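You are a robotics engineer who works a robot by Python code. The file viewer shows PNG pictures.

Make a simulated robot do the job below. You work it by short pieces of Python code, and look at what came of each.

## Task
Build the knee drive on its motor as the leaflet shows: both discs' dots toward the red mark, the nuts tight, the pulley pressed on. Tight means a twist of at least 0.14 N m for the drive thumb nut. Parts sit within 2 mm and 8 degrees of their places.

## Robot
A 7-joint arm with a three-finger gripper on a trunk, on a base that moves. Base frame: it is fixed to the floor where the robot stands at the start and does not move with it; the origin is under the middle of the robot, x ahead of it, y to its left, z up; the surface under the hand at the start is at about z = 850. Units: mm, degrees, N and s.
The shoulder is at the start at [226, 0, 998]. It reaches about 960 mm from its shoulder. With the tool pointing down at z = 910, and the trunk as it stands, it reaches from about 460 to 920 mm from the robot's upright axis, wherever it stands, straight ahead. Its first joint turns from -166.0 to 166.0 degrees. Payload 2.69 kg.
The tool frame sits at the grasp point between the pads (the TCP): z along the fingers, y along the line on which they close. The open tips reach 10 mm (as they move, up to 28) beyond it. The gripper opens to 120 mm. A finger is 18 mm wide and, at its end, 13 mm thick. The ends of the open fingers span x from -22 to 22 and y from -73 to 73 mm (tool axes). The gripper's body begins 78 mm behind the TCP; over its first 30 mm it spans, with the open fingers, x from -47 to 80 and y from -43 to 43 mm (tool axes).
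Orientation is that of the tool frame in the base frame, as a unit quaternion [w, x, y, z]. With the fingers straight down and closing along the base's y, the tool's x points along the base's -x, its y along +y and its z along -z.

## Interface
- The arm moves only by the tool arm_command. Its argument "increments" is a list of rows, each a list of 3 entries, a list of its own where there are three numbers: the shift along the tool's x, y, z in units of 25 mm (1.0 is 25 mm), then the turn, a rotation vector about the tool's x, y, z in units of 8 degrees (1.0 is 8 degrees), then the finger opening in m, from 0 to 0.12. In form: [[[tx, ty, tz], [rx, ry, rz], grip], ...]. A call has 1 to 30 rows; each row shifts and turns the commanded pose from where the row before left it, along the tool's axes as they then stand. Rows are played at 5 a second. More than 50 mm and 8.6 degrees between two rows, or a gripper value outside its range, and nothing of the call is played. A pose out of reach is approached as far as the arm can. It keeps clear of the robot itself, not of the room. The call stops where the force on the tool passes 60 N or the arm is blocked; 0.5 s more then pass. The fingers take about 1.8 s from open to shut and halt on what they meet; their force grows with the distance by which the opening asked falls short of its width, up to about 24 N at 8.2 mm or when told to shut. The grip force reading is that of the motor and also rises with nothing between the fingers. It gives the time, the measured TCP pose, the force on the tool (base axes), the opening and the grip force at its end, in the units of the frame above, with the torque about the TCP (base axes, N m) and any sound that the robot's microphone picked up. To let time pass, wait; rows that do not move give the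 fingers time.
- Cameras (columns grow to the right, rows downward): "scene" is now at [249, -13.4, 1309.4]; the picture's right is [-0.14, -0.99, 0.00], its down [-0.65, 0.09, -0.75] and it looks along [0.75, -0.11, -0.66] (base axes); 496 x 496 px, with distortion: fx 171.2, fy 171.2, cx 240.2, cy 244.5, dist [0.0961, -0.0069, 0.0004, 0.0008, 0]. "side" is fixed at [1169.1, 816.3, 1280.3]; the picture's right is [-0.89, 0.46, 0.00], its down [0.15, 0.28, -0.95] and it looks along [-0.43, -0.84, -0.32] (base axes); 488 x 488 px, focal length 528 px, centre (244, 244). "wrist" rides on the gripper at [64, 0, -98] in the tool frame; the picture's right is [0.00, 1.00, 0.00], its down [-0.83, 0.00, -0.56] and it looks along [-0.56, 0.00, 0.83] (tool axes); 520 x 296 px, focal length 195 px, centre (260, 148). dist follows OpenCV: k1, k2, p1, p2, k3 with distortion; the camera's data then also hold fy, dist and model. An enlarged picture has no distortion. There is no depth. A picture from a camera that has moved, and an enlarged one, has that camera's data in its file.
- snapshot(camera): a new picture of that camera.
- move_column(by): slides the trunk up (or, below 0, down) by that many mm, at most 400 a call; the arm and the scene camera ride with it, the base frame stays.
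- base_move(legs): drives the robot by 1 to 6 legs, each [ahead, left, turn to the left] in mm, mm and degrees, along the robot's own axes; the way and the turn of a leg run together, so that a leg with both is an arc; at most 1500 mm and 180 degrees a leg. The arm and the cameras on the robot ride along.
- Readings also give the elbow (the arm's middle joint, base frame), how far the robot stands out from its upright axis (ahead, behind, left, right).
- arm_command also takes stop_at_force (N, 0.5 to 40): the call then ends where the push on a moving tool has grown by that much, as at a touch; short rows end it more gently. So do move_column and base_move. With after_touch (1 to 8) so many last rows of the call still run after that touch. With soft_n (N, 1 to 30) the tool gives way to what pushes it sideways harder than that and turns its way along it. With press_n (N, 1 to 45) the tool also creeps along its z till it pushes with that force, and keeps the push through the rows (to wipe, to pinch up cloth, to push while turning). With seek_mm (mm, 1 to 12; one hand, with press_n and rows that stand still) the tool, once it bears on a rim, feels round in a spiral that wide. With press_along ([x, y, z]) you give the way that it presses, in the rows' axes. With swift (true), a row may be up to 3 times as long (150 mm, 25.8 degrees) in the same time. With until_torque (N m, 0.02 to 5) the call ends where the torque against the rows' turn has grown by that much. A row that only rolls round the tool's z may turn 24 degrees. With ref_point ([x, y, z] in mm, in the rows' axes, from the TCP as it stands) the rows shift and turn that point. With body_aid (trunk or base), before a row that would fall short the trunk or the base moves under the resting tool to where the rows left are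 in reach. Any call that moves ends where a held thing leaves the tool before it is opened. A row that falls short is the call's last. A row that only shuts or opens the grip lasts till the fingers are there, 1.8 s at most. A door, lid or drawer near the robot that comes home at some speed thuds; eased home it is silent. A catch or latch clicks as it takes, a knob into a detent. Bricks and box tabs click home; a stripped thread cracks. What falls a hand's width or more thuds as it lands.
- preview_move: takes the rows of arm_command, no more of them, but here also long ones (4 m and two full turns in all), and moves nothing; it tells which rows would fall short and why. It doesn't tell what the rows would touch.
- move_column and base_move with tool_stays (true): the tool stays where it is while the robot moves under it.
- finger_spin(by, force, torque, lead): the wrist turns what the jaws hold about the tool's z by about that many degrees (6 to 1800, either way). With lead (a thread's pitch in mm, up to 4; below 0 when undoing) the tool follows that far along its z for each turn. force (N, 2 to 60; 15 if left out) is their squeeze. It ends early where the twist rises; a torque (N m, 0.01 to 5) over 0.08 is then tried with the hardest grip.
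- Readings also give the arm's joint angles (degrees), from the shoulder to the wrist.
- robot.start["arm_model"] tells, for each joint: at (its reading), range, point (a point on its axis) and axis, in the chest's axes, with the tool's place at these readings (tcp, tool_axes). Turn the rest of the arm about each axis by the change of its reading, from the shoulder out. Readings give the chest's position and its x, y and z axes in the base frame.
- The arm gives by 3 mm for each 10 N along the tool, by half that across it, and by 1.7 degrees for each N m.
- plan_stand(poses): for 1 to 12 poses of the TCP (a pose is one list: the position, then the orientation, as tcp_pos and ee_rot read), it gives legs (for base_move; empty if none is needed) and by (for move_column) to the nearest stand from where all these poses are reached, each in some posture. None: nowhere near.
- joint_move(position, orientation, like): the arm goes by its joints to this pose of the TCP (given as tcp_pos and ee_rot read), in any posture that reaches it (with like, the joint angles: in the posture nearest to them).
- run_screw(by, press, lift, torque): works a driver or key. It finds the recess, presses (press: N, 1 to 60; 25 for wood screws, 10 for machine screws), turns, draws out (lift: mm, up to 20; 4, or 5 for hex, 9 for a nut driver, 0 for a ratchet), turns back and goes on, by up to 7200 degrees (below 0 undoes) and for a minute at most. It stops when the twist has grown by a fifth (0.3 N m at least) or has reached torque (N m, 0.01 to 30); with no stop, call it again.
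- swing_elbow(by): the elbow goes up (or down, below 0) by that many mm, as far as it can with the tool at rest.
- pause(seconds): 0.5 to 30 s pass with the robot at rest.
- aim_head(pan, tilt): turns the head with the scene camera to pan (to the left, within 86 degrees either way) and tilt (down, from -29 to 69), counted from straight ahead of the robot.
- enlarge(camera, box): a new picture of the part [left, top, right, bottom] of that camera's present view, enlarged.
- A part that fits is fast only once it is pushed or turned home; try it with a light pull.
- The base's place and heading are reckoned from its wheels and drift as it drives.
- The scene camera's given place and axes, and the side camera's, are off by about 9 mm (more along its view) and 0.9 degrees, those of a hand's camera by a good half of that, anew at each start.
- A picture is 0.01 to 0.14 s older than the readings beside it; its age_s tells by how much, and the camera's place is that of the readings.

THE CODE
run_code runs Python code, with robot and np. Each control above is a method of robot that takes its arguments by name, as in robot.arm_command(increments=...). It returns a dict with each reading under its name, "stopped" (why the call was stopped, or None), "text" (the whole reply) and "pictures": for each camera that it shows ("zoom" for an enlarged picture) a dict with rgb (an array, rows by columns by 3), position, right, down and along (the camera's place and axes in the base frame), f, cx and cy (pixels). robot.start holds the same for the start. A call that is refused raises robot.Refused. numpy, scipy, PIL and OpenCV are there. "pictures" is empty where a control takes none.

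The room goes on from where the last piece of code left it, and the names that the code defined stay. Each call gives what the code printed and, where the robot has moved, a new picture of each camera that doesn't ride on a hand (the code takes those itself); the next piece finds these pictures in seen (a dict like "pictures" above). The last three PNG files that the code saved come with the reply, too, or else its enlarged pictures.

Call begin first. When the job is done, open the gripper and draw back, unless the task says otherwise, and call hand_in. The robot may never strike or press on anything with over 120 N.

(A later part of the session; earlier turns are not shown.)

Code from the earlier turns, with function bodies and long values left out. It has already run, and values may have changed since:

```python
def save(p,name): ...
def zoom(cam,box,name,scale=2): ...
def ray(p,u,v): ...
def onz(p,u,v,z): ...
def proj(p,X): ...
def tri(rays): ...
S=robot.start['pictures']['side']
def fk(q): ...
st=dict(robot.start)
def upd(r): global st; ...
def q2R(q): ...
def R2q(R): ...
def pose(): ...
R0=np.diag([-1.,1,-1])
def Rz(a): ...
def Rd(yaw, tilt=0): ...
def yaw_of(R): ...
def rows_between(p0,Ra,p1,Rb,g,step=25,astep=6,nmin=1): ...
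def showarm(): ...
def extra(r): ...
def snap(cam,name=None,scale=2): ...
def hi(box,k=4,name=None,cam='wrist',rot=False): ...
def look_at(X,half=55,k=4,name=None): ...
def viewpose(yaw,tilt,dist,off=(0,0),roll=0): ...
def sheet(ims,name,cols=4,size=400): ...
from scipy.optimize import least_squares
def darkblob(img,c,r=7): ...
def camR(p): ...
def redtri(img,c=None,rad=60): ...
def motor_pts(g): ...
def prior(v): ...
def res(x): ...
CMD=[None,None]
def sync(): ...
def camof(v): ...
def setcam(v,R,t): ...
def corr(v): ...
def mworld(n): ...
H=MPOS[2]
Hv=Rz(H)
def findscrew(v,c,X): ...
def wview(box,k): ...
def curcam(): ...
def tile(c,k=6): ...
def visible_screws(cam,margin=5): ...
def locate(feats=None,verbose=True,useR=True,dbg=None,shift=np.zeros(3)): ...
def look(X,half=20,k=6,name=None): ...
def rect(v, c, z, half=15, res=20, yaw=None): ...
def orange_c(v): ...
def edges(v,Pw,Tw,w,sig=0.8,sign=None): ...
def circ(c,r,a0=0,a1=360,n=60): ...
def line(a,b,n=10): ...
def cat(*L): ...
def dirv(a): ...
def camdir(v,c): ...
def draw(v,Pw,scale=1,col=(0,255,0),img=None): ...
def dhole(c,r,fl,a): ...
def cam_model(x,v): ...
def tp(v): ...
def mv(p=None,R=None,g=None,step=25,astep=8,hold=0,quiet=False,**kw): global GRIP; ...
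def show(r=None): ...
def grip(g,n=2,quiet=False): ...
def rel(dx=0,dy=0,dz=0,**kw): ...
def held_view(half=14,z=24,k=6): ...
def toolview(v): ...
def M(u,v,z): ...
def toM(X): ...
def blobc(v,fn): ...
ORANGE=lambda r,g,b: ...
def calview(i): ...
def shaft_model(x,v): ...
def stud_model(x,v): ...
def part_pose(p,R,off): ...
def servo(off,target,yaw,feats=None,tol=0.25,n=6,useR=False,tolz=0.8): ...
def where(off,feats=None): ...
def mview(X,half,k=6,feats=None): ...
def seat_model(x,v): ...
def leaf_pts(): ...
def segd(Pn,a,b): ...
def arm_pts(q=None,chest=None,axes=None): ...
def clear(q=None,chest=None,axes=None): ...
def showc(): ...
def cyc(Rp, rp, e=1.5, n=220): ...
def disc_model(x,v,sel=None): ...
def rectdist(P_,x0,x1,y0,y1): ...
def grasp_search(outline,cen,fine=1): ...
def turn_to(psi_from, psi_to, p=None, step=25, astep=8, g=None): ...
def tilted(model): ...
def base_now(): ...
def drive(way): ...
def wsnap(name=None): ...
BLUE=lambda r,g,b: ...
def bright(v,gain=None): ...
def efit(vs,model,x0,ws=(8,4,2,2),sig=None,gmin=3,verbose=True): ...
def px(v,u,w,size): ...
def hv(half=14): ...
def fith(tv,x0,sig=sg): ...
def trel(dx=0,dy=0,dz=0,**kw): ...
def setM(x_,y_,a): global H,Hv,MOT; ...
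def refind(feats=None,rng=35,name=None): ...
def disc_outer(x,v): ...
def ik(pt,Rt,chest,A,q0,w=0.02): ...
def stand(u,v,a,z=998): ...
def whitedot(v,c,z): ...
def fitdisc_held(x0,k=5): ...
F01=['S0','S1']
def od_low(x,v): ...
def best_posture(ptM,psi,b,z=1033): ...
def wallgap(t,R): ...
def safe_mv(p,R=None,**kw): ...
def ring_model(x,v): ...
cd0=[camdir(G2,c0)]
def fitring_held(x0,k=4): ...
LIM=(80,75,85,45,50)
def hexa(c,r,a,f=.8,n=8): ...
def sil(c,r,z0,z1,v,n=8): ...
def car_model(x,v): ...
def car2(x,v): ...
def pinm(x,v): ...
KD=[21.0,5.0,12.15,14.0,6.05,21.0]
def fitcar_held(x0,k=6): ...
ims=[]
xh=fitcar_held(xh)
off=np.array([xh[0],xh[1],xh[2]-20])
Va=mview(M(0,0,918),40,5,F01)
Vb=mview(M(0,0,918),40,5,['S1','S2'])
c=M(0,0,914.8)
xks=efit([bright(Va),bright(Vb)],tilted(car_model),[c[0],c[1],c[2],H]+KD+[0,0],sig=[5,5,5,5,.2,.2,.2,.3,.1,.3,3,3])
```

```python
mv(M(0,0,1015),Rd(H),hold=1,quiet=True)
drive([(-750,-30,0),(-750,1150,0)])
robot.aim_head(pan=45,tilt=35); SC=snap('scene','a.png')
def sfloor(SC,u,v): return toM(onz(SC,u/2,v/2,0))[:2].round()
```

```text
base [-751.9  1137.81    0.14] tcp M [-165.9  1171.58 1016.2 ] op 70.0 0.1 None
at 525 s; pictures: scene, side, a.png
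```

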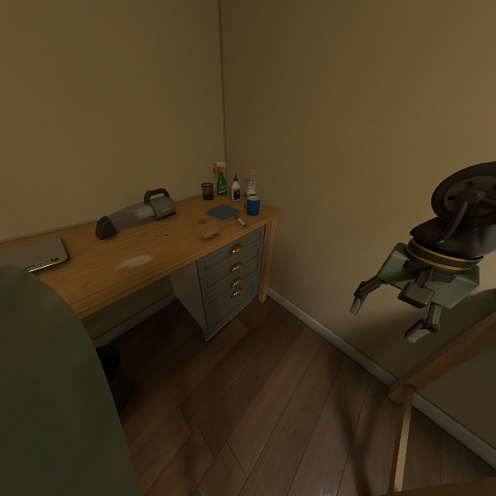

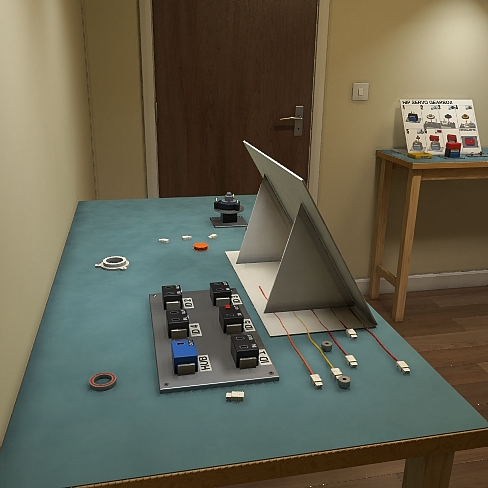

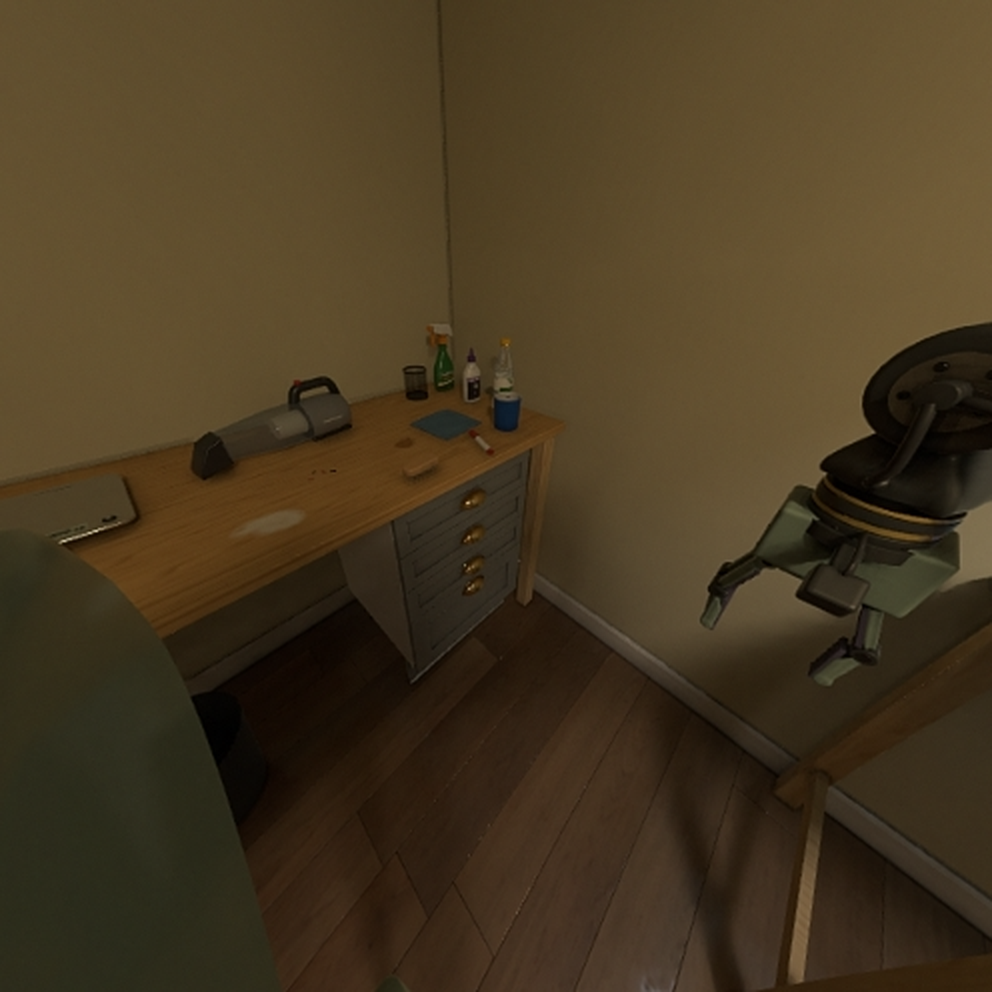

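```python
print('desk leg',sfloor(SC,524,605),'cabinet',sfloor(SC,412,682),'wall',sfloor(SC,600,640),sfloor(SC,900,890),'bin',sfloor(SC,268,780),'table leg',sfloor(SC,790,808))
for z in (740,780): print('desk edge',toM(onz(SC,565/2,425/2,z)).round(),toM(onz(SC,160/2,628/2,z)).round())
for b in [(-130,1380,-60),(-50,1350,-70),(0,1330,-75),(-200,1330,-50)]:
    print(b,[[(int(c),int(q[3]),e.round().tolist()) for c,q,e in best_posture((322,756,z),-60,b,1005)[:1]] for z in (880,960)])
```

```text
desk leg [ 304. 1767.] cabinet [-244. 1853.] wall [ 398. 1449.] [346. 672.] bin [-688. 1936.] table leg [333. 862.]
desk edge [ 625. 1884.  740.] [-656. 1903.  740.]
desk edge [ 547. 1838.  780.] [-647. 1856.  780.]
(-130, 1380, -60) [[(121, 90, [-29.0, 828.0, 1063.0])], [(123, 84, [-16.0, 834.0, 1093.0])]]
(-50, 1350, -70) [[(92, 104, [-33.0, 785.0, 1053.0])], [(90, 99, [-18.0, 787.0, 1077.0])]]
(0, 1330, -75) [[(77, 112, [-33.0, 765.0, 1045.0])], [(76, 107, [-19.0, 766.0, 1074.0])]]
(-200, 1330, -50) [[(102, 89, [-33.0, 801.0, 1064.0])], [(104, 83, [-22.0, 809.0, 1095.0])]]
at 525 s; pictures: none, as the robot has not moved
```

```python
robot.aim_head(pan=0,tilt=45)
drive([(-650,1385,-58),(-150,1385,-58)]); showc()
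safe_mv(M(300,800,975),Rd(H-60)); mv(hold=2,quiet=True)
W=wsnap('b.png')
```

```text
base [-156.58 1388.53  -56.56] tcp M [ 192.25  916.02 1017.4 ] op 70.0 0.0 None
clear upper,fore,hand,fingers,cam [258. 214. 291. 292. 291.] elbow M [-149.  885. 1137.] q [58.9, 108.2, -60.8, 116.9, -59.4, 105.7, -112.7]
p [1041.5  225.6  973.9] yaw -73.90 z [-0.   0.3] F [0.5, -0.1, -1.0] T [0.0, -0.02, -0.01] op 70.0 gf 0.1 stop 
clear upper,fore,hand,fingers,cam [185. 144. 302. 309. 304.] elbow M [ -44.  856. 1115.] q [41.2, 106.0, -75.9, 90.2, -73.2, 103.6, -123.8]
at 539 s; pictures: scene, side, b.png
```

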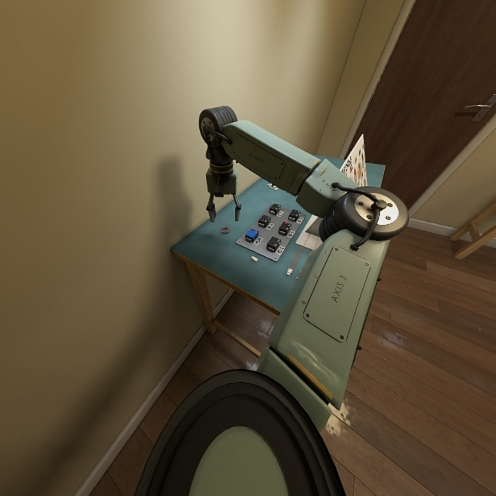

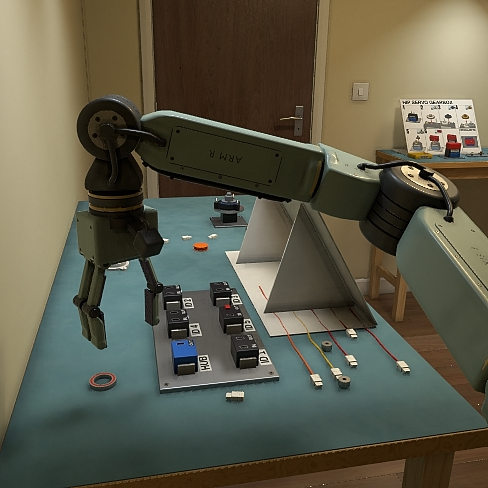

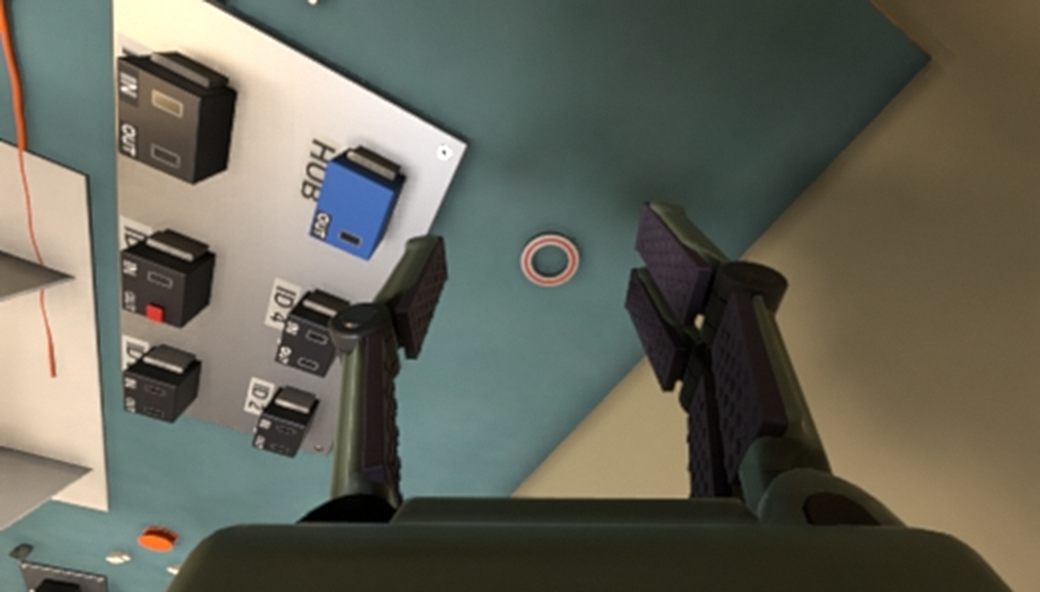

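```python
print('sheet corner',toM(onz(W,88/2-.5,175/2-.5,852)),'far sheet corner',toM(onz(W,108/2-.5,511/2-.5,852)),'table corner',toM(onz(W,931/2-.5,60/2-.5,850)),'wall',toM(onz(W,600/2-.5,405/2-.5,850)))
BE=onz(W,550/2-.5,260/2-.5,857); print(toM(BE))
grip(0.05,2,True)
assert safe_mv(np.r_[BE[:2],925],Rd(H-60)); mv(hold=2,quiet=True)
B1=bright(look(BE,26,6))
def bear_model(x,v):
    cx,cy,z,Ro,Ri,h=x; c=np.array([cx,cy,z]); cd=camdir(v,c)
    return cat(circ(c,Ro,n=70),circ(c,Ri,n=60),circ(c-[0,0,h],Ro,cd-55,cd+55,25),circ(c-[0,0,h],Ri,cd+130,cd+230,20))
a=B1['rgb'].astype(float); m=(a[...,0]>a[...,1]*1.8)&(a[...,0]>60); yy,xx=np.nonzero(m); Pn=np.array([onz(B1,u,v,857) for u,v in zip(xx[::20],yy[::20])])
cc=least_squares(lambda x:np.hypot(*(Pn[:,:2]-x[:2]).T)-x[2],[*Pn[:,:2].mean(0),15],loss='cauchy').x; print(cc)
xb=efit([B1],bear_model,[cc[0],cc[1],857,18.5,12.5,7],ws=(5,3,2,2),sig=[3,3,.01,1,1,2])
sheet([B1['rgb'],draw(B1,bear_model(xb,B1)[0],2)],'a.png',2,700)
for o in grasp_search(circ([0,0,0],18.5,n=1440)[0],np.array([0,-.2,0]))[:12]: print(np.array(o))
```

```text
sheet corner [ 73.35 671.88 852.  ] far sheet corner [ 84.13 251.69 852.  ] table corner [440.46 953.17 850.  ] wall [449.74 663.68 850.  ]
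[334.11 763.43 857.  ]
p [1065.1  181.1  923.9] yaw -74.47 z [0.  0.3] F [-0.6, 0.7, 0.4] T [0.0, 0.01, 0.0] op 49.8 gf 0.0 stop 
clear upper,fore,hand,fingers,cam [170. 139. 322. 317. 326.] elbow M [  -9.  850. 1090.] q [35.5, 102.4, -81.5, 81.6, -78.6, 100.1, -128.2]
[1066.78  179.85   15.5 ]
fit [1066.77  179.82  857.     18.51   12.39    6.83] med res 0.10 inl 0.99
[  6.28  72.    -6.5    0.    -0.    18.5  -18.5 ]
[   6.24 -132.      6.5     0.     -0.     18.5   -18.5 ]
[  6.13 -12.     6.5    0.    -0.    18.5  -18.5 ]
[   6.05 -168.     -6.5    -0.      0.     18.5   -18.5 ]
[  5.94 -48.    -6.5   -0.     0.    18.5  -18.5 ]
[  5.9 108.    6.5   0.    0.   18.5 -18.5]
[  5.81  71.    -6.5   -0.    -0.    18.5  -18.5 ]
[   5.77 -131.      6.5     0.     -0.     18.5   -18.5 ]
[  5.72  73.    -6.5   -0.    -0.    18.5  -18.5 ]
[   5.67 -133.      6.5    -0.     -0.     18.5   -18.5 ]
[  5.66 -11.     6.5    0.     0.    18.5  -18.5 ]
[   5.58 -169.     -6.5    -0.     -0.     18.5   -18.5 ]
at 543 s; pictures: scene, side, a.png
```

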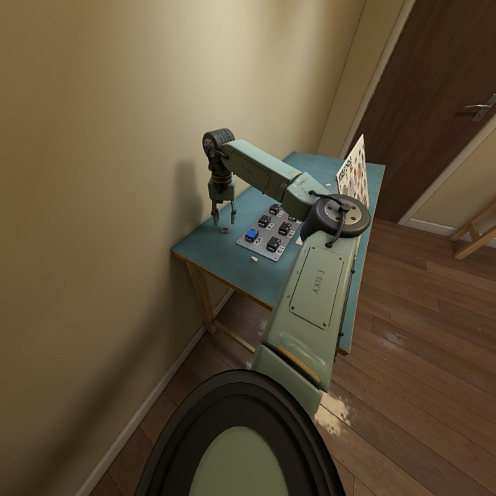

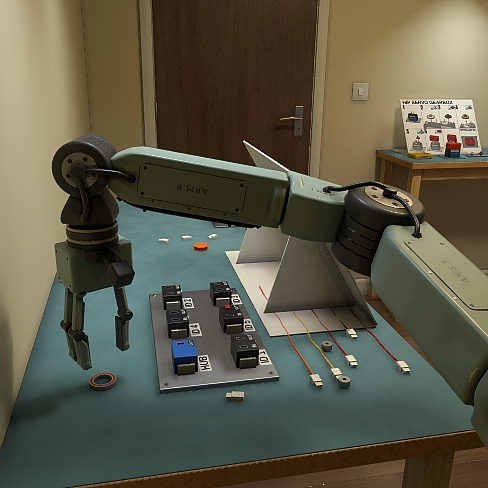

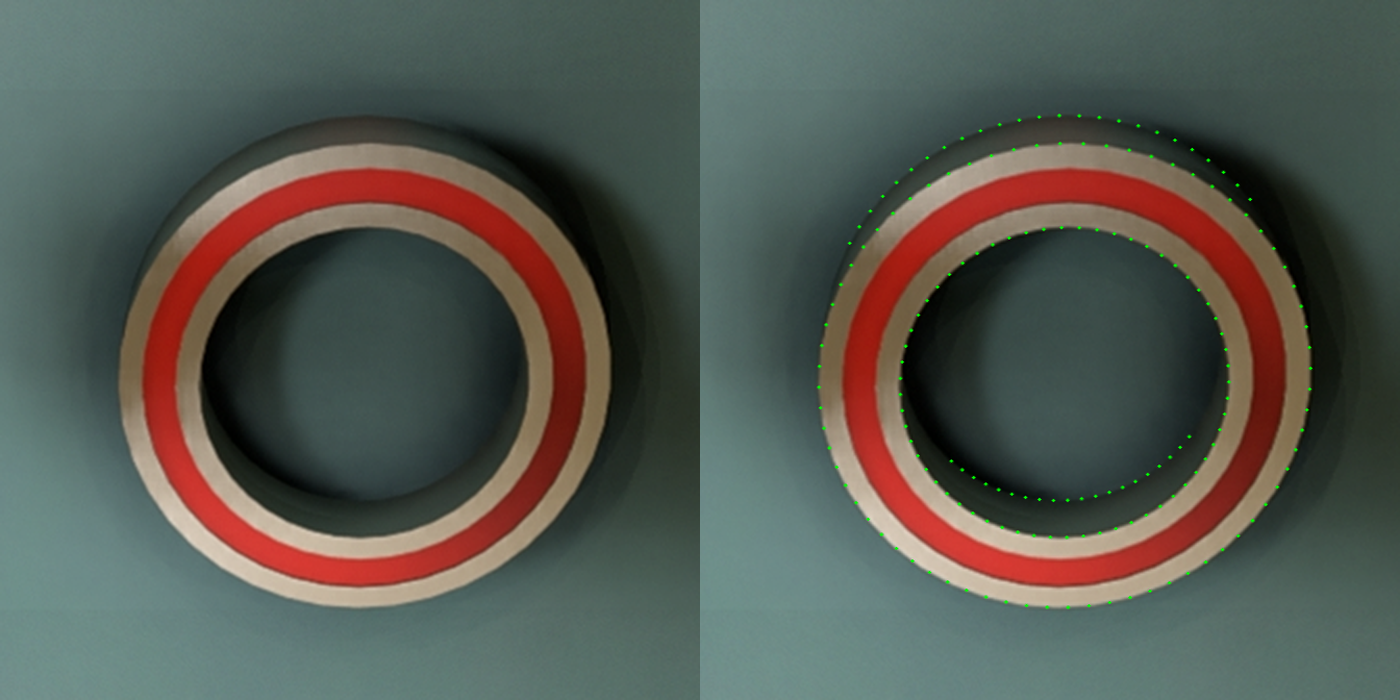

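```python
BD=[18.5,12.4,6.9]
p,R=tp(B1); tgt=xb[:3]+6.5*dirv(yaw_of(R))
mv(CMD[0]+np.r_[(tgt-p)[:2],-35],step=10,hold=3,quiet=True); grip(0.044,2,True)
ims=[]
def fitbear_held(x0,k=6):
    p,R=pose(); v=bright(look(p+R@R0@np.array(x0[:3]),24,k)); tv=toolview(v)
    x=efit([tv],tilted(bear_model),list(x0[:3])+BD+list(x0[-2:]),ws=(8,5,3,2,2),sig=[5,5,5,.001,.03,.1,3,3],verbose=False)
    ims.append(draw(tv,tilted(bear_model)(x,tv)[0]))
    print('  bearing in hand',x[:3],'tilt',x[-2:],x[3:6]); return x
xh=fitbear_held([-6.5,0,857-pose()[0][2],0,0])
trel(xh[0]+6.6,xh[1],0,quiet=True,hold=2)
r=rel(dz=-18,step=1,stop_at_force=3)
xh=fitbear_held([-6.6,0,-21.2,0,0])
sheet(ims,'a.png',2,600)
```

```text
bearing in hand [ -6.26   0.24 -32.94] tilt [-0.15  0.05] [18.5  12.4   6.86]
p [1071.2  173.3  878.7] yaw -74.47 z [0.1 0.2] F [0.3, 0.1, 1.6] T [-0.01, 0.0, 0.0] op 43.6 gf 0.1 stop stopped in row 13: the force on the tool changed by as much as was asked; the commanded pose now lies on the r
  bearing in hand [ -7.05  -0.33 -21.79] tilt [-0.12  0.13] [18.5  12.41  6.87]
at 549 s; pictures: scene, side, a.png
```

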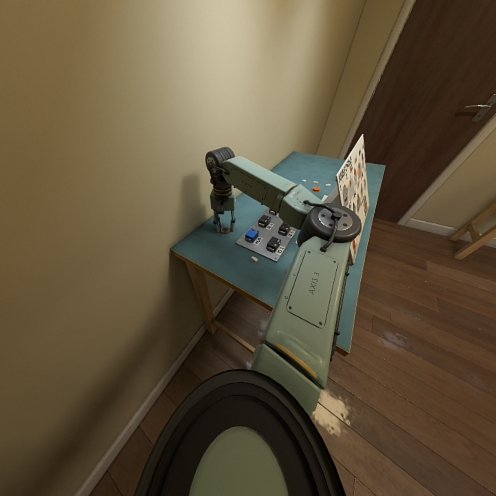

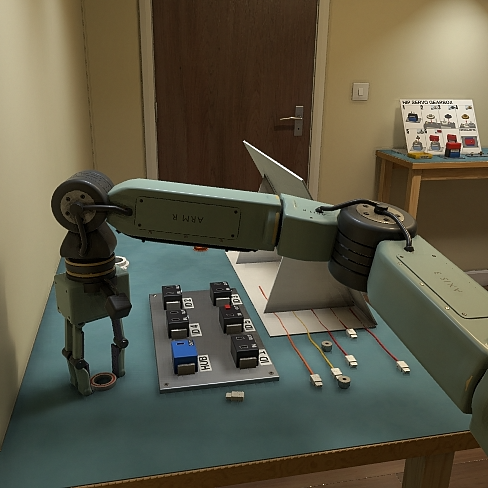

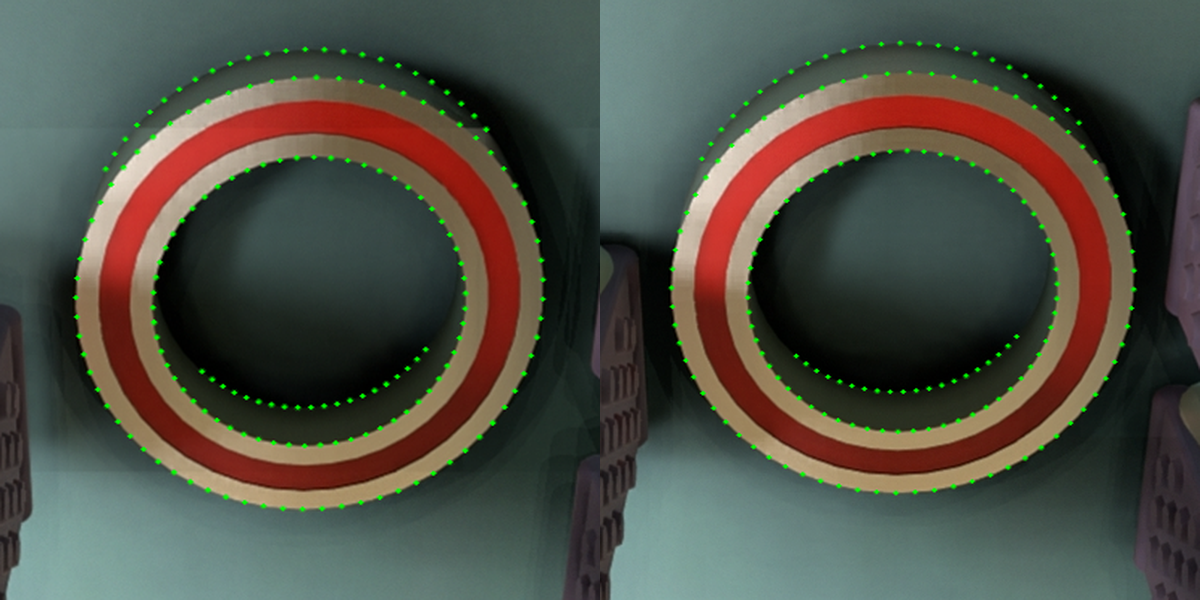

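```python
rel(dz=2,quiet=True); trel(-0.7,0,0,quiet=True,hold=2); r=rel(dz=-5,step=.7,stop_at_force=3,quiet=True)
ims=[]; xh=fitbear_held(xh)
rel(dz=0.2,quiet=True); grip(0.039,2,True); grip(0.032,3)
rel(dz=2.5,step=1,hold=2); xh=fitbear_held(xh)
upd(robot.pause(seconds=8)); show(); xh=fitbear_held(xh)
sheet(ims,'a.png',3,500)
```

```text
p [1069.   174.1  878.9] yaw -74.47 z [0.1 0.2] F [0.0, 0.0, 0.1] T [-0.02, 0.01, -0.02] op 43.6 gf 0.0 stop stopped in row 8: the force on the tool changed by as much as was asked; the commanded pose now lies on the ro
  bearing in hand [ -5.95  -0.03 -21.8 ] tilt [-0.12  0.14] [18.5  12.41  6.87]
p [1069.1  174.2  879.1] yaw -74.47 z [0.1 0.1] F [0.04, -0.06, -0.01] T [-0.01, 0.0, -0.05] op 37.0 gf 11.7 stop 
p [1069.8  174.4  880.4] yaw -74.47 z [0.1 0.1] F [-0.05, 0.53, -0.41] T [-0.01, 0.01, -0.04] op 37.0 gf 12.3 stop 
  bearing in hand [ -5.88  -0.01 -22.1 ] tilt [-0.1   0.08] [18.5  12.41  6.95]
p [1069.8  174.4  880.4] yaw -74.47 z [0.1 0.1] F [-0.02, -0.04, -0.16] T [0.02, 0.01, -0.01] op 37.0 gf 12.0 stop 
  bearing in hand [ -5.88  -0.02 -22.09] tilt [-0.11  0.08] [18.5  12.41  6.95]
at 564 s; pictures: scene, side, a.png
```

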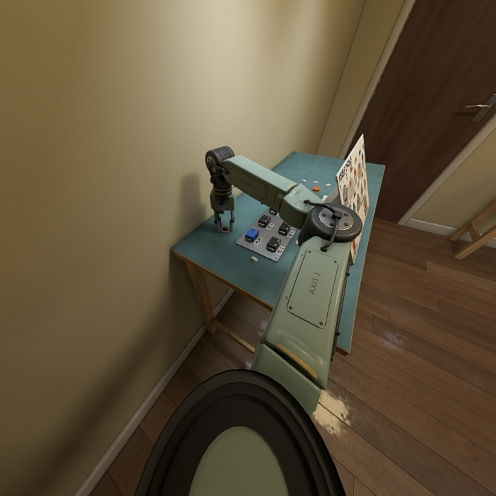

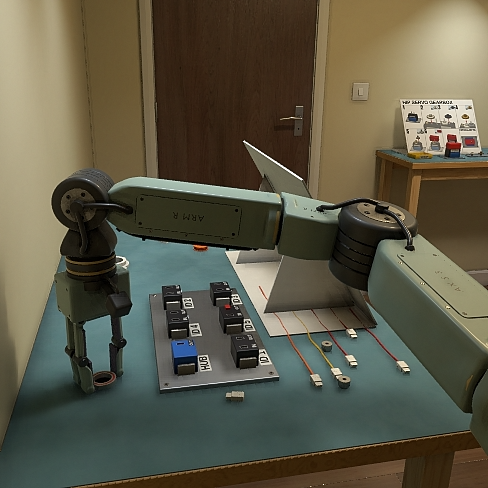

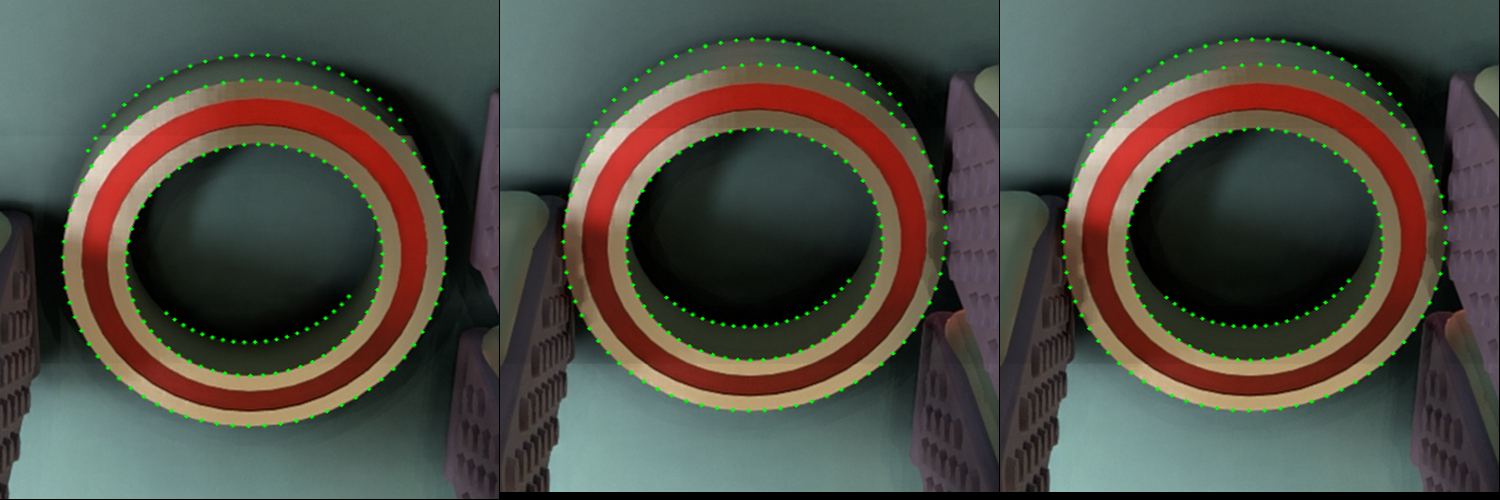

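```python
def travel_pose(ahead=590,left=30,z=1015):
    x_,y_,h=st['robot x, y, heading']; return np.array([x_,y_,0])+Rz(h)@[ahead,left,z]
rel(dz=15,step=4,quiet=True)
assert safe_mv(CMD[0]+Hv@[-10,10,85],step=12) and safe_mv(travel_pose(),Rd(st['robot x, y, heading'][2]-12),step=12)
drive([(-760,1385,0)]); drive([(-760,-30,0)])
W=wsnap('a.png')
```

```text
p [1060.5  186.2  981.2] yaw -74.47 z [0.1 0.2] F [0.1, 0.0, 0.1] T [0.0, 0.0, -0.02] op 37.0 gf 11.7 stop 
clear upper,fore,hand,fingers,cam [180. 148. 318. 324. 311.] elbow M [  -7.  858. 1118.] q [35.1, 106.7, -78.3, 78.7, -75.4, 104.3, -129.2]
p [ 966.3  360.9 1015. ] yaw -83.03 z [ 0.1 -0.1] F [0.6, 0.5, -0.3] T [0.02, -0.02, -0.01] op 37.0 gf 12.0 stop 
clear upper,fore,hand,fingers,cam [260. 214. 290. 291. 290.] elbow M [-149.  886. 1139.] q [59.1, 108.7, -61.6, 116.7, -59.7, 105.0, -101.5]
base [-758.34 1388.43   -1.86] tcp M [-165.64 1400.27 1015.  ] op 37.0 11.3 None
base [-747.32  -18.27    0.54] tcp M [-155.96   15.92 1015.5 ] op 37.0 11.6 None
at 592 s; pictures: scene, side, a.png
```

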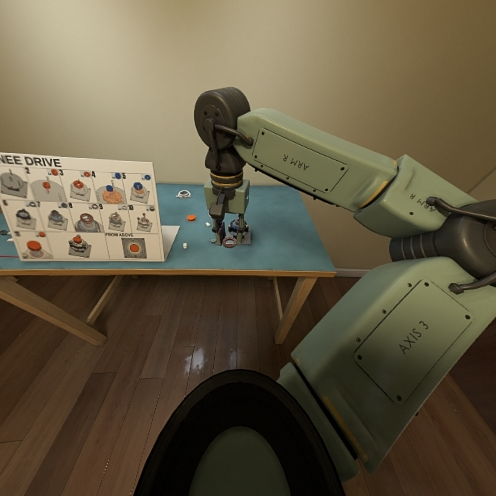

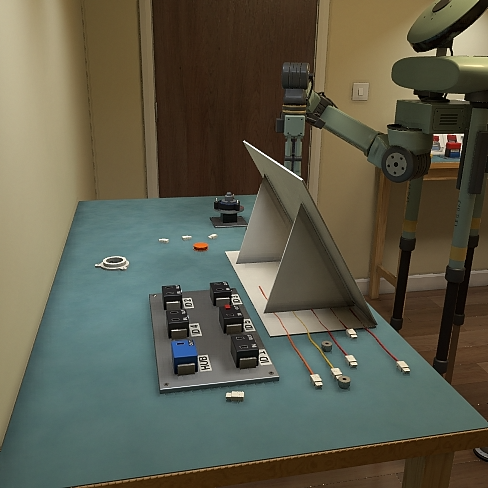

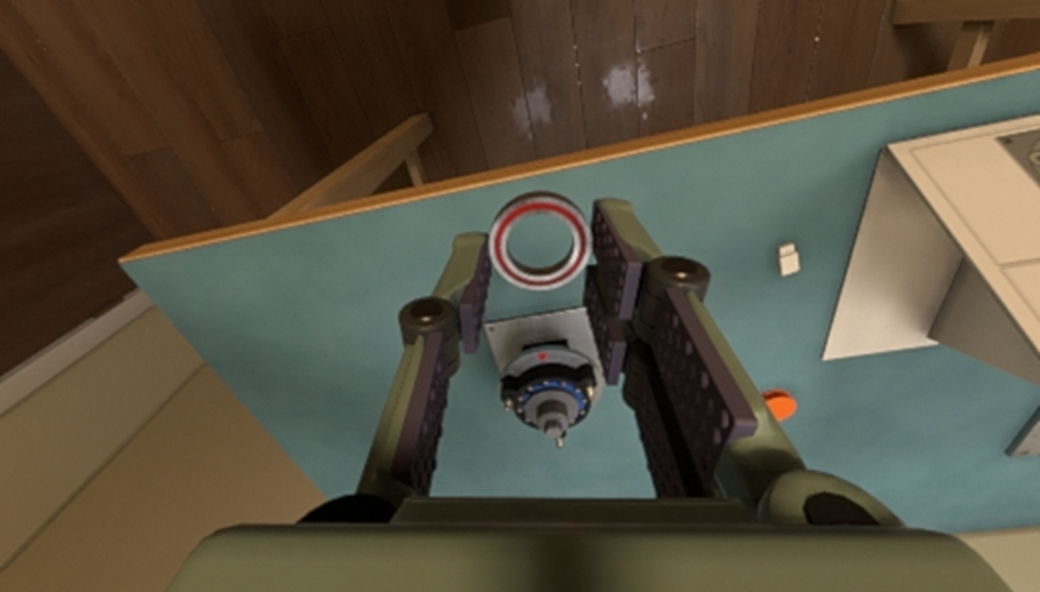

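```python
print(toM(onz(W,491/2-.5,330/2-.5,856)))
drive([(-590,-30,0)]); mv(hold=1,quiet=True)
refind(F01,40)
mv(M(6,-1,990),Rd(H-12),step=12,hold=3,quiet=True); refind(F01,8)
ims=[]; xh=fitbear_held(xh)
off=np.array([xh[0],xh[1],xh[2]-6.95])
p,R=servo(off,M(-.06,-.27,941),H-12,F01,tol=.8,n=3)
r=rel(dz=-9.5,step=2,stop_at_force=3,hold=3)
assert not r['stopped']
p,R=servo(off,M(-.06,-.27,931.3),H-12,F01,tol=.3,n=5)
zoom('side',[208,175,252,219],'c.png',1.5); xh2=fitbear_held(xh); sheet(ims,'a.png',2,600)
```

```text
[-26.83 -45.91 856.  ]
base [-588.98  -34.84   -0.16] tcp M [  -0.34   -1.33 1015.8 ] op 37.0 12.1 None
  coarse [ 0.36 16.62 -0.62 -0.4 ]
  motor [ 569.58 -479.93  -13.65] screw distance 84.10105055336828
  coarse [ 0.36 -0.38 -1.38 -1.6 ]
  motor [ 569.15 -480.34  -13.77] screw distance 83.74919766316279
  bearing in hand [ -5.76  -0.02 -22.38] tilt [-0.09  0.04] [18.5  12.48  6.91]
  servo err (M axes) [ -0.72  -1.7  -18.3 ] yaw err 0.14 tilt [-0.09 -0.04]
  servo err (M axes) [0.05 0.   0.03] yaw err 0.13 tilt [-0.05 -0.03]
p [ 574.7 -483.7  961. ] yaw -26.02 z [-0.  -0.1] F [0.24, 0.1, -0.13] T [-0.01, 0.0, 0.0] op 37.0 gf 11.8 stop 
  servo err (M axes) [ 0.17  0.09 -0.23] yaw err 0.14 tilt [ 0.02 -0.14]
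  bearing in hand [ -5.82  -0.03 -22.18] tilt [-0.    0.22] [18.5  12.43  6.92]
at 599 s; pictures: scene, side, c.png, a.png
```

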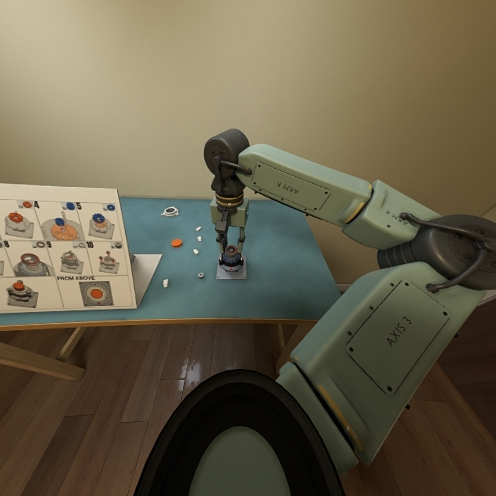

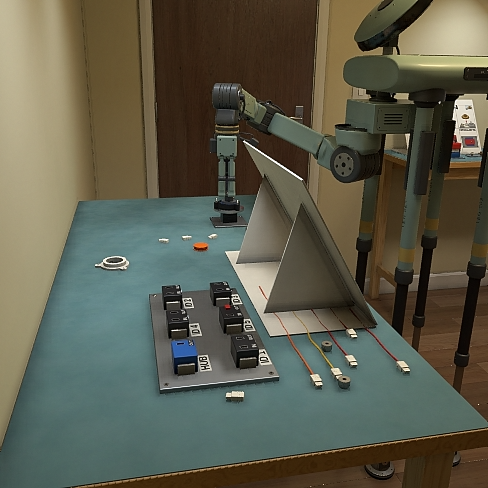

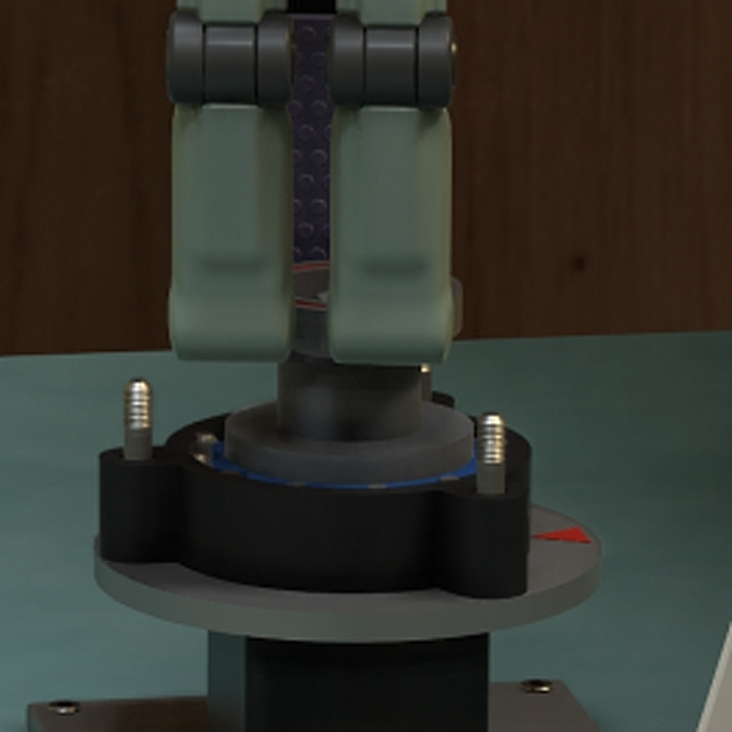

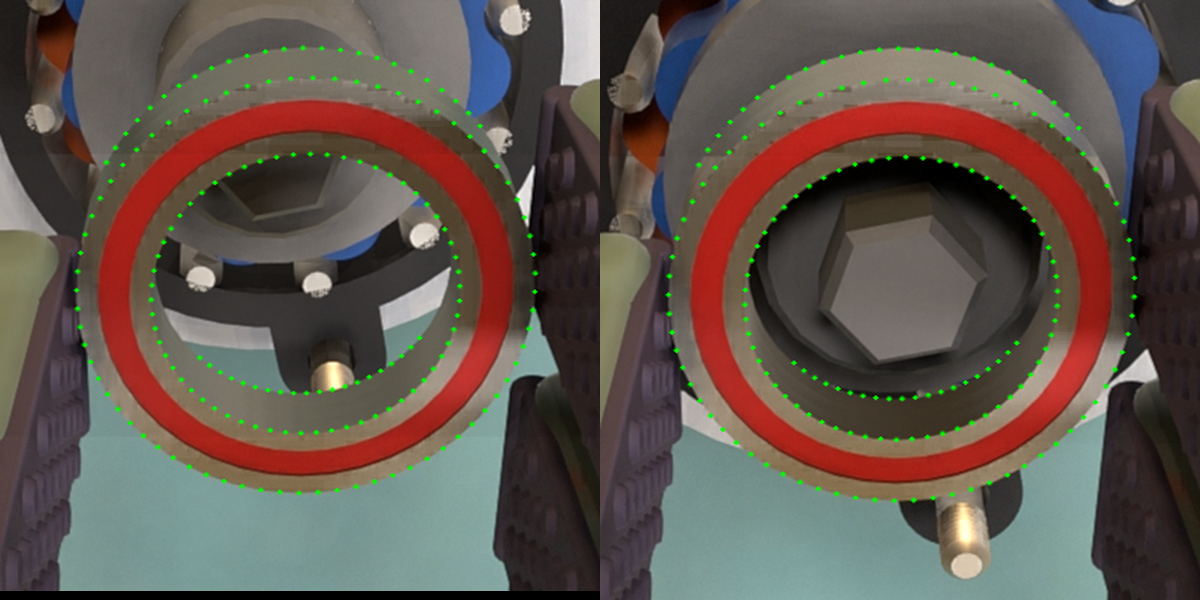

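```python
for dz in (-7,-12):
    r=rel(dz=dz,step=.7,stop_at_force=4,hold=2); X=where(off,F01)
    if r['stopped']: break
ims=[]; xh2=fitbear_held(xh); sheet(ims,'a.png',1,700)
zoom('side',[208,175,252,219],'b.png',1.5);
```

```text
p [ 574.9 -482.6  953.4] yaw -26.02 z [-0.  -0.1] F [-0.23, -0.13, -0.55] T [-0.01, -0.03, 0.03] op 37.0 gf 12.2 stop 
  part at [ -0.1   -0.29 925.1 ] yaw-H -12.12 tilt [-0.02 -0.04]
p [ 573.7 -483.9  942.8] yaw -26.02 z [-0.  -0.1] F [0.7, 0.8, -0.2] T [0.01, -0.02, -0.03] op 37.0 gf 11.7 stop stopped in row 19: the force on the tool changed by as much as was asked; the commanded pose now lies on the r
  part at [  0.24  -0.12 914.59] yaw-H -12.14 tilt [-0.05 -0.14]
  bearing in hand [ -5.83  -0.03 -22.15] tilt [0.09 0.05] [18.5  12.47  6.93]
at 606 s; pictures: scene, side, a.png, b.png
```

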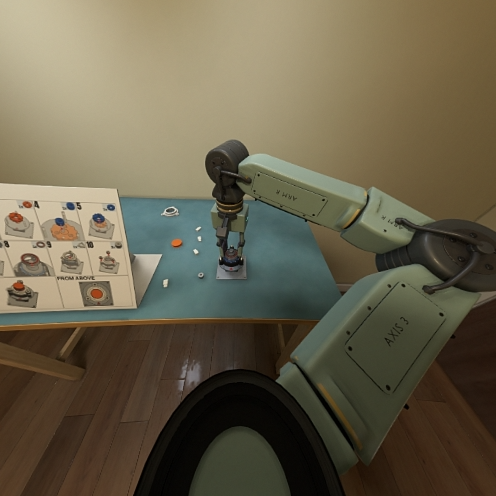

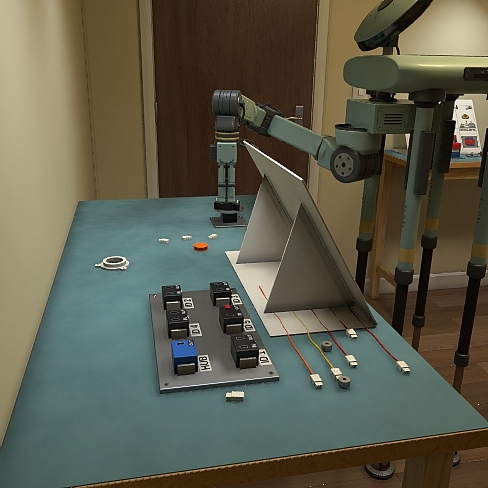

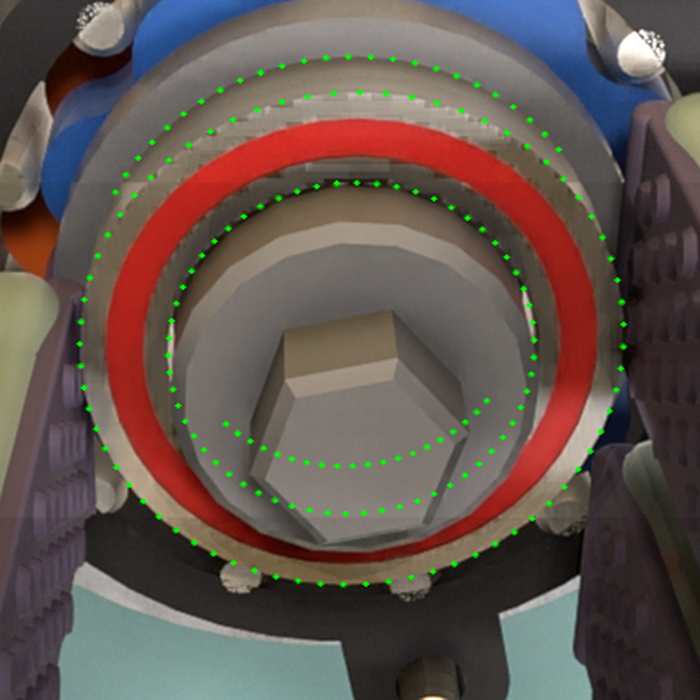

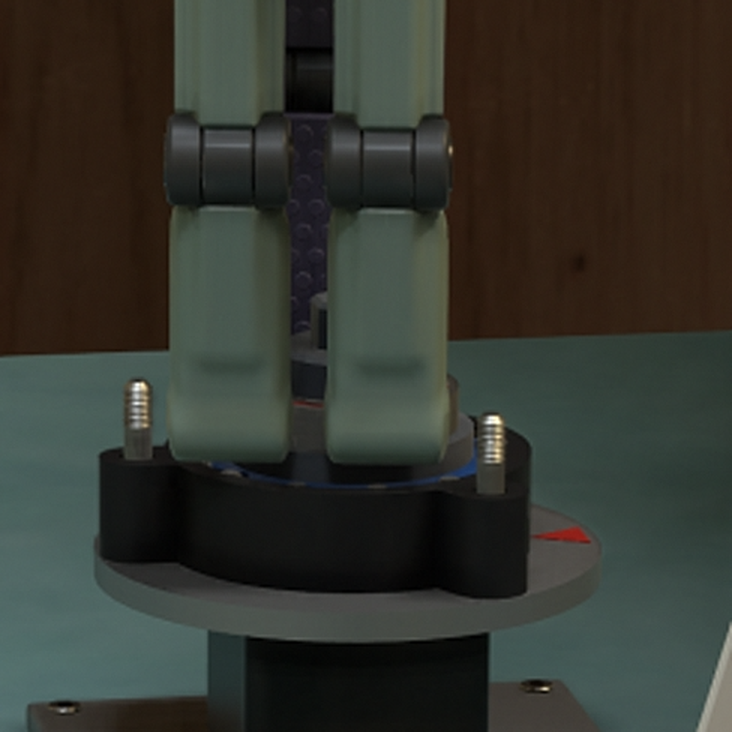

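```python
grip(0.043,2); rel(dz=15,step=3,quiet=True,stop_at_force=4); rel(dz=28,step=10,hold=2,quiet=True); grip(0.07,2,True)
Va=mview(M(0,0,918),30,5,F01)
mv(M(0,0,988),Rd(H-90),hold=3,quiet=True); Vb=mview(M(0,0,918),30,5,['S1','S2'])
def bear_seat(x,v):
    c=M(*x[:3]); cd=camdir(v,c); return cat(circ(c,x[3],cd-140,cd+140),circ(c-[0,0,6.9],x[3],cd-50,cd+50,25))
xbs=efit([bright(Va),bright(Vb)],bear_seat,[0,0,922,18.5],sig=[3,3,3,.1])
sheet([draw(v,bear_seat(xbs,v)[0],2) for v in (Va,Vb)],'a.png',2,600)
mv(M(20,0,1005),Rd(H-20),g=0.09,quiet=True)
drive([(-490,-10,0)])
safe_mv(M(315,283,945),Rd(H-20)); mv(hold=2,quiet=True)
C1=bright(look(M(308.5,288,860),50,6),1.1)
sheet([C1['rgb'],rect(C1,M(308.5,288,0),855,48,8)],'b.png',2,780)
```

```text
p [ 573.7 -483.9  942.8] yaw -26.02 z [-0.  -0.1] F [-0.12, 0.03, -0.01] T [0.02, 0.01, -0.01] op 43.3 gf 0.0 stop 
fit [  0.01  -0.18 921.93  18.46] med res 0.12 inl 0.96
base [-484.79  -13.04   -0.53] tcp M [ 136.46   15.16 1005.5 ] op 90.4 0.1 None
p [ 941.  -279.4  944.2] yaw -33.46 z [0. 0.] F [0.0, 0.3, -0.2] T [0.0, -0.05, 0.02] op 90.4 gf 0.1 stop 
clear upper,fore,hand,fingers,cam [232. 214. 289. 268. 228.] elbow M [  82.   16. 1106.] q [0.8, 105.6, -87.8, 54.8, -78.5, 100.6, -105.4]
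at 624 s; pictures: scene, side, a.png, b.png
```

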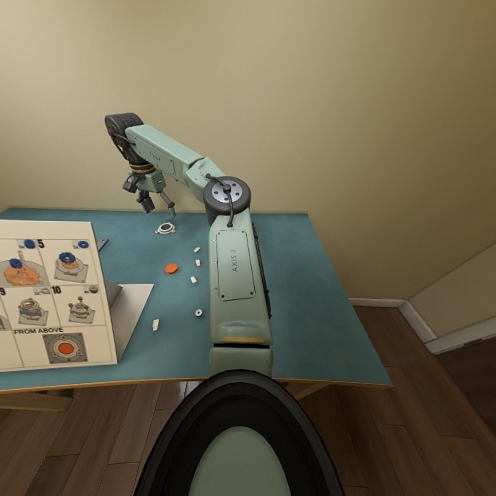

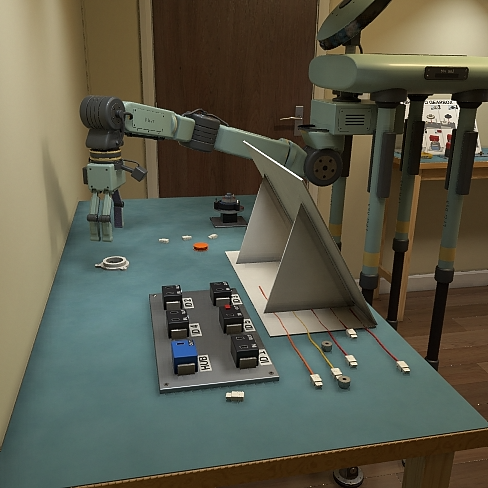

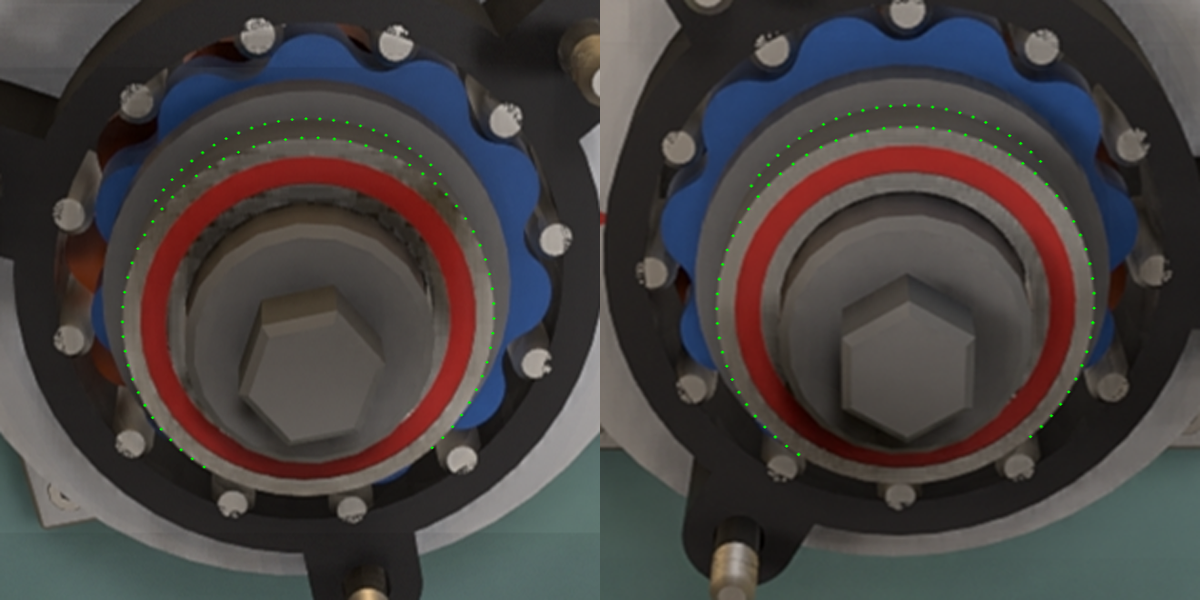

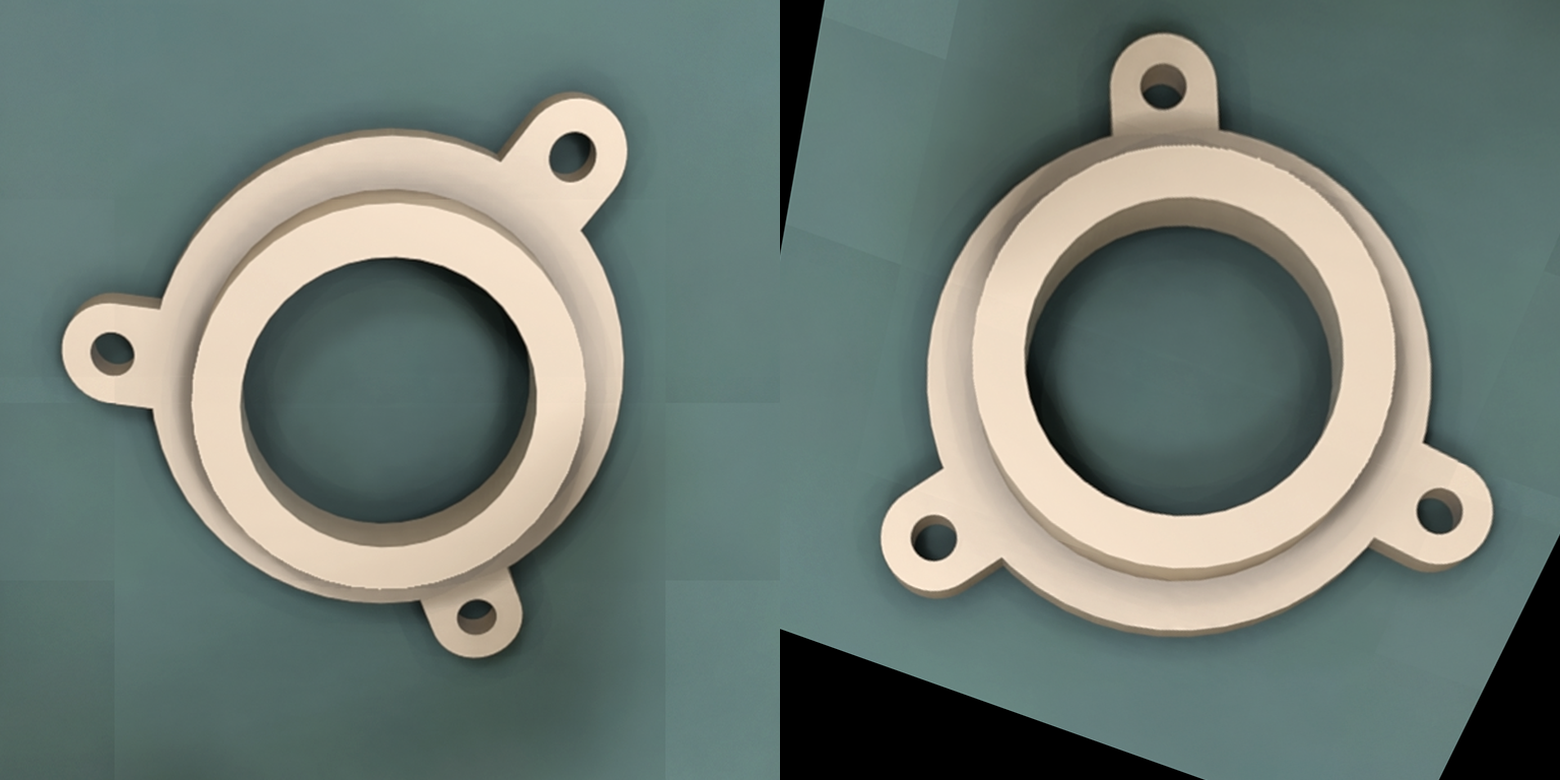

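```python
def cov_model(x,v):
    cx,cy,z,a,Ro,Re,re,rh,Rb,Ri,hb,tf=x; c=np.array([cx,cy,z]); L=[]; cd=cd0[0]
    for k in (0,120,240):
        e=c+Re*dirv(a+k); L+=[circ(e,re,a+k-80,a+k+80,16),circ(e,rh,n=16)]
    for k in range(24):
        an=a+15*k+7.5; d=abs((an-cd+180)%360-180)
        if k%8 in (0,7): continue
        if d<120: L.append(circ(c,Ro,an-5,an+5,3))
        if d<50: L.append(circ(c-[0,0,tf],Ro,an-5,an+5,3))
    L+=[circ(c+[0,0,hb],Ri,n=60),circ(c+[0,0,hb],Rb,n=60),circ(c,Rb,cd-50,cd+50,20)]
    return cat(*L)
c0=M(308.5+(390-378)/8.125,288+(1170-1179)/8.125,855); cd0=[camdir(C1,c0)]
xv=efit([C1],cov_model,[c0[0],c0[1],855,H+3,30.87,35.93,6.46,2.81,25,18.8,7.5,4.5],ws=(8,4,2,2),sig=[5,5,3,5,.3,.001,1,1,1,1,2,2])
print(toM(xv[:3]),xv[3]-H)
sheet([draw(C1,cov_model(xv,C1)[0],2)],'a.png',1,900)
for o in grasp_search(circ([0,0,0],25,n=1440)[0],np.array([0,0,0]))[:12]: print(np.array(o))
```

```text
fit [ 938.34 -275.43  855.35  -10.73   30.96   35.93    6.53    2.81   24.93   18.75    7.96   -0.  ] med res 0.08 inl 1.00
[309.79 286.91 855.35] 3.0420386836590367
[  6.09 108.     6.5    0.    -0.    25.   -25.  ]
[  6.09  72.    -6.5    0.    -0.    25.   -25.  ]
[  6.09 -48.    -6.5   -0.     0.    25.   -25.  ]
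[   6.09 -132.      6.5    -0.     -0.     25.    -25.  ]
[   6.09 -168.     -6.5    -0.      0.     25.    -25.  ]
[  6.09 -12.     6.5    0.    -0.    25.   -25.  ]
[  5.62  71.    -6.5   -0.    -0.    25.   -25.  ]
[  5.62 109.     6.5   -0.     0.    25.   -25.  ]
[  5.62 -11.     6.5    0.     0.    25.   -25.  ]
[  5.62 -49.    -6.5   -0.    -0.    25.   -25.  ]
[   5.62 -169.     -6.5    -0.     -0.     25.    -25.  ]
[   5.62 -131.      6.5     0.     -0.     25.    -25.  ]
at 624 s; pictures: a.png
```

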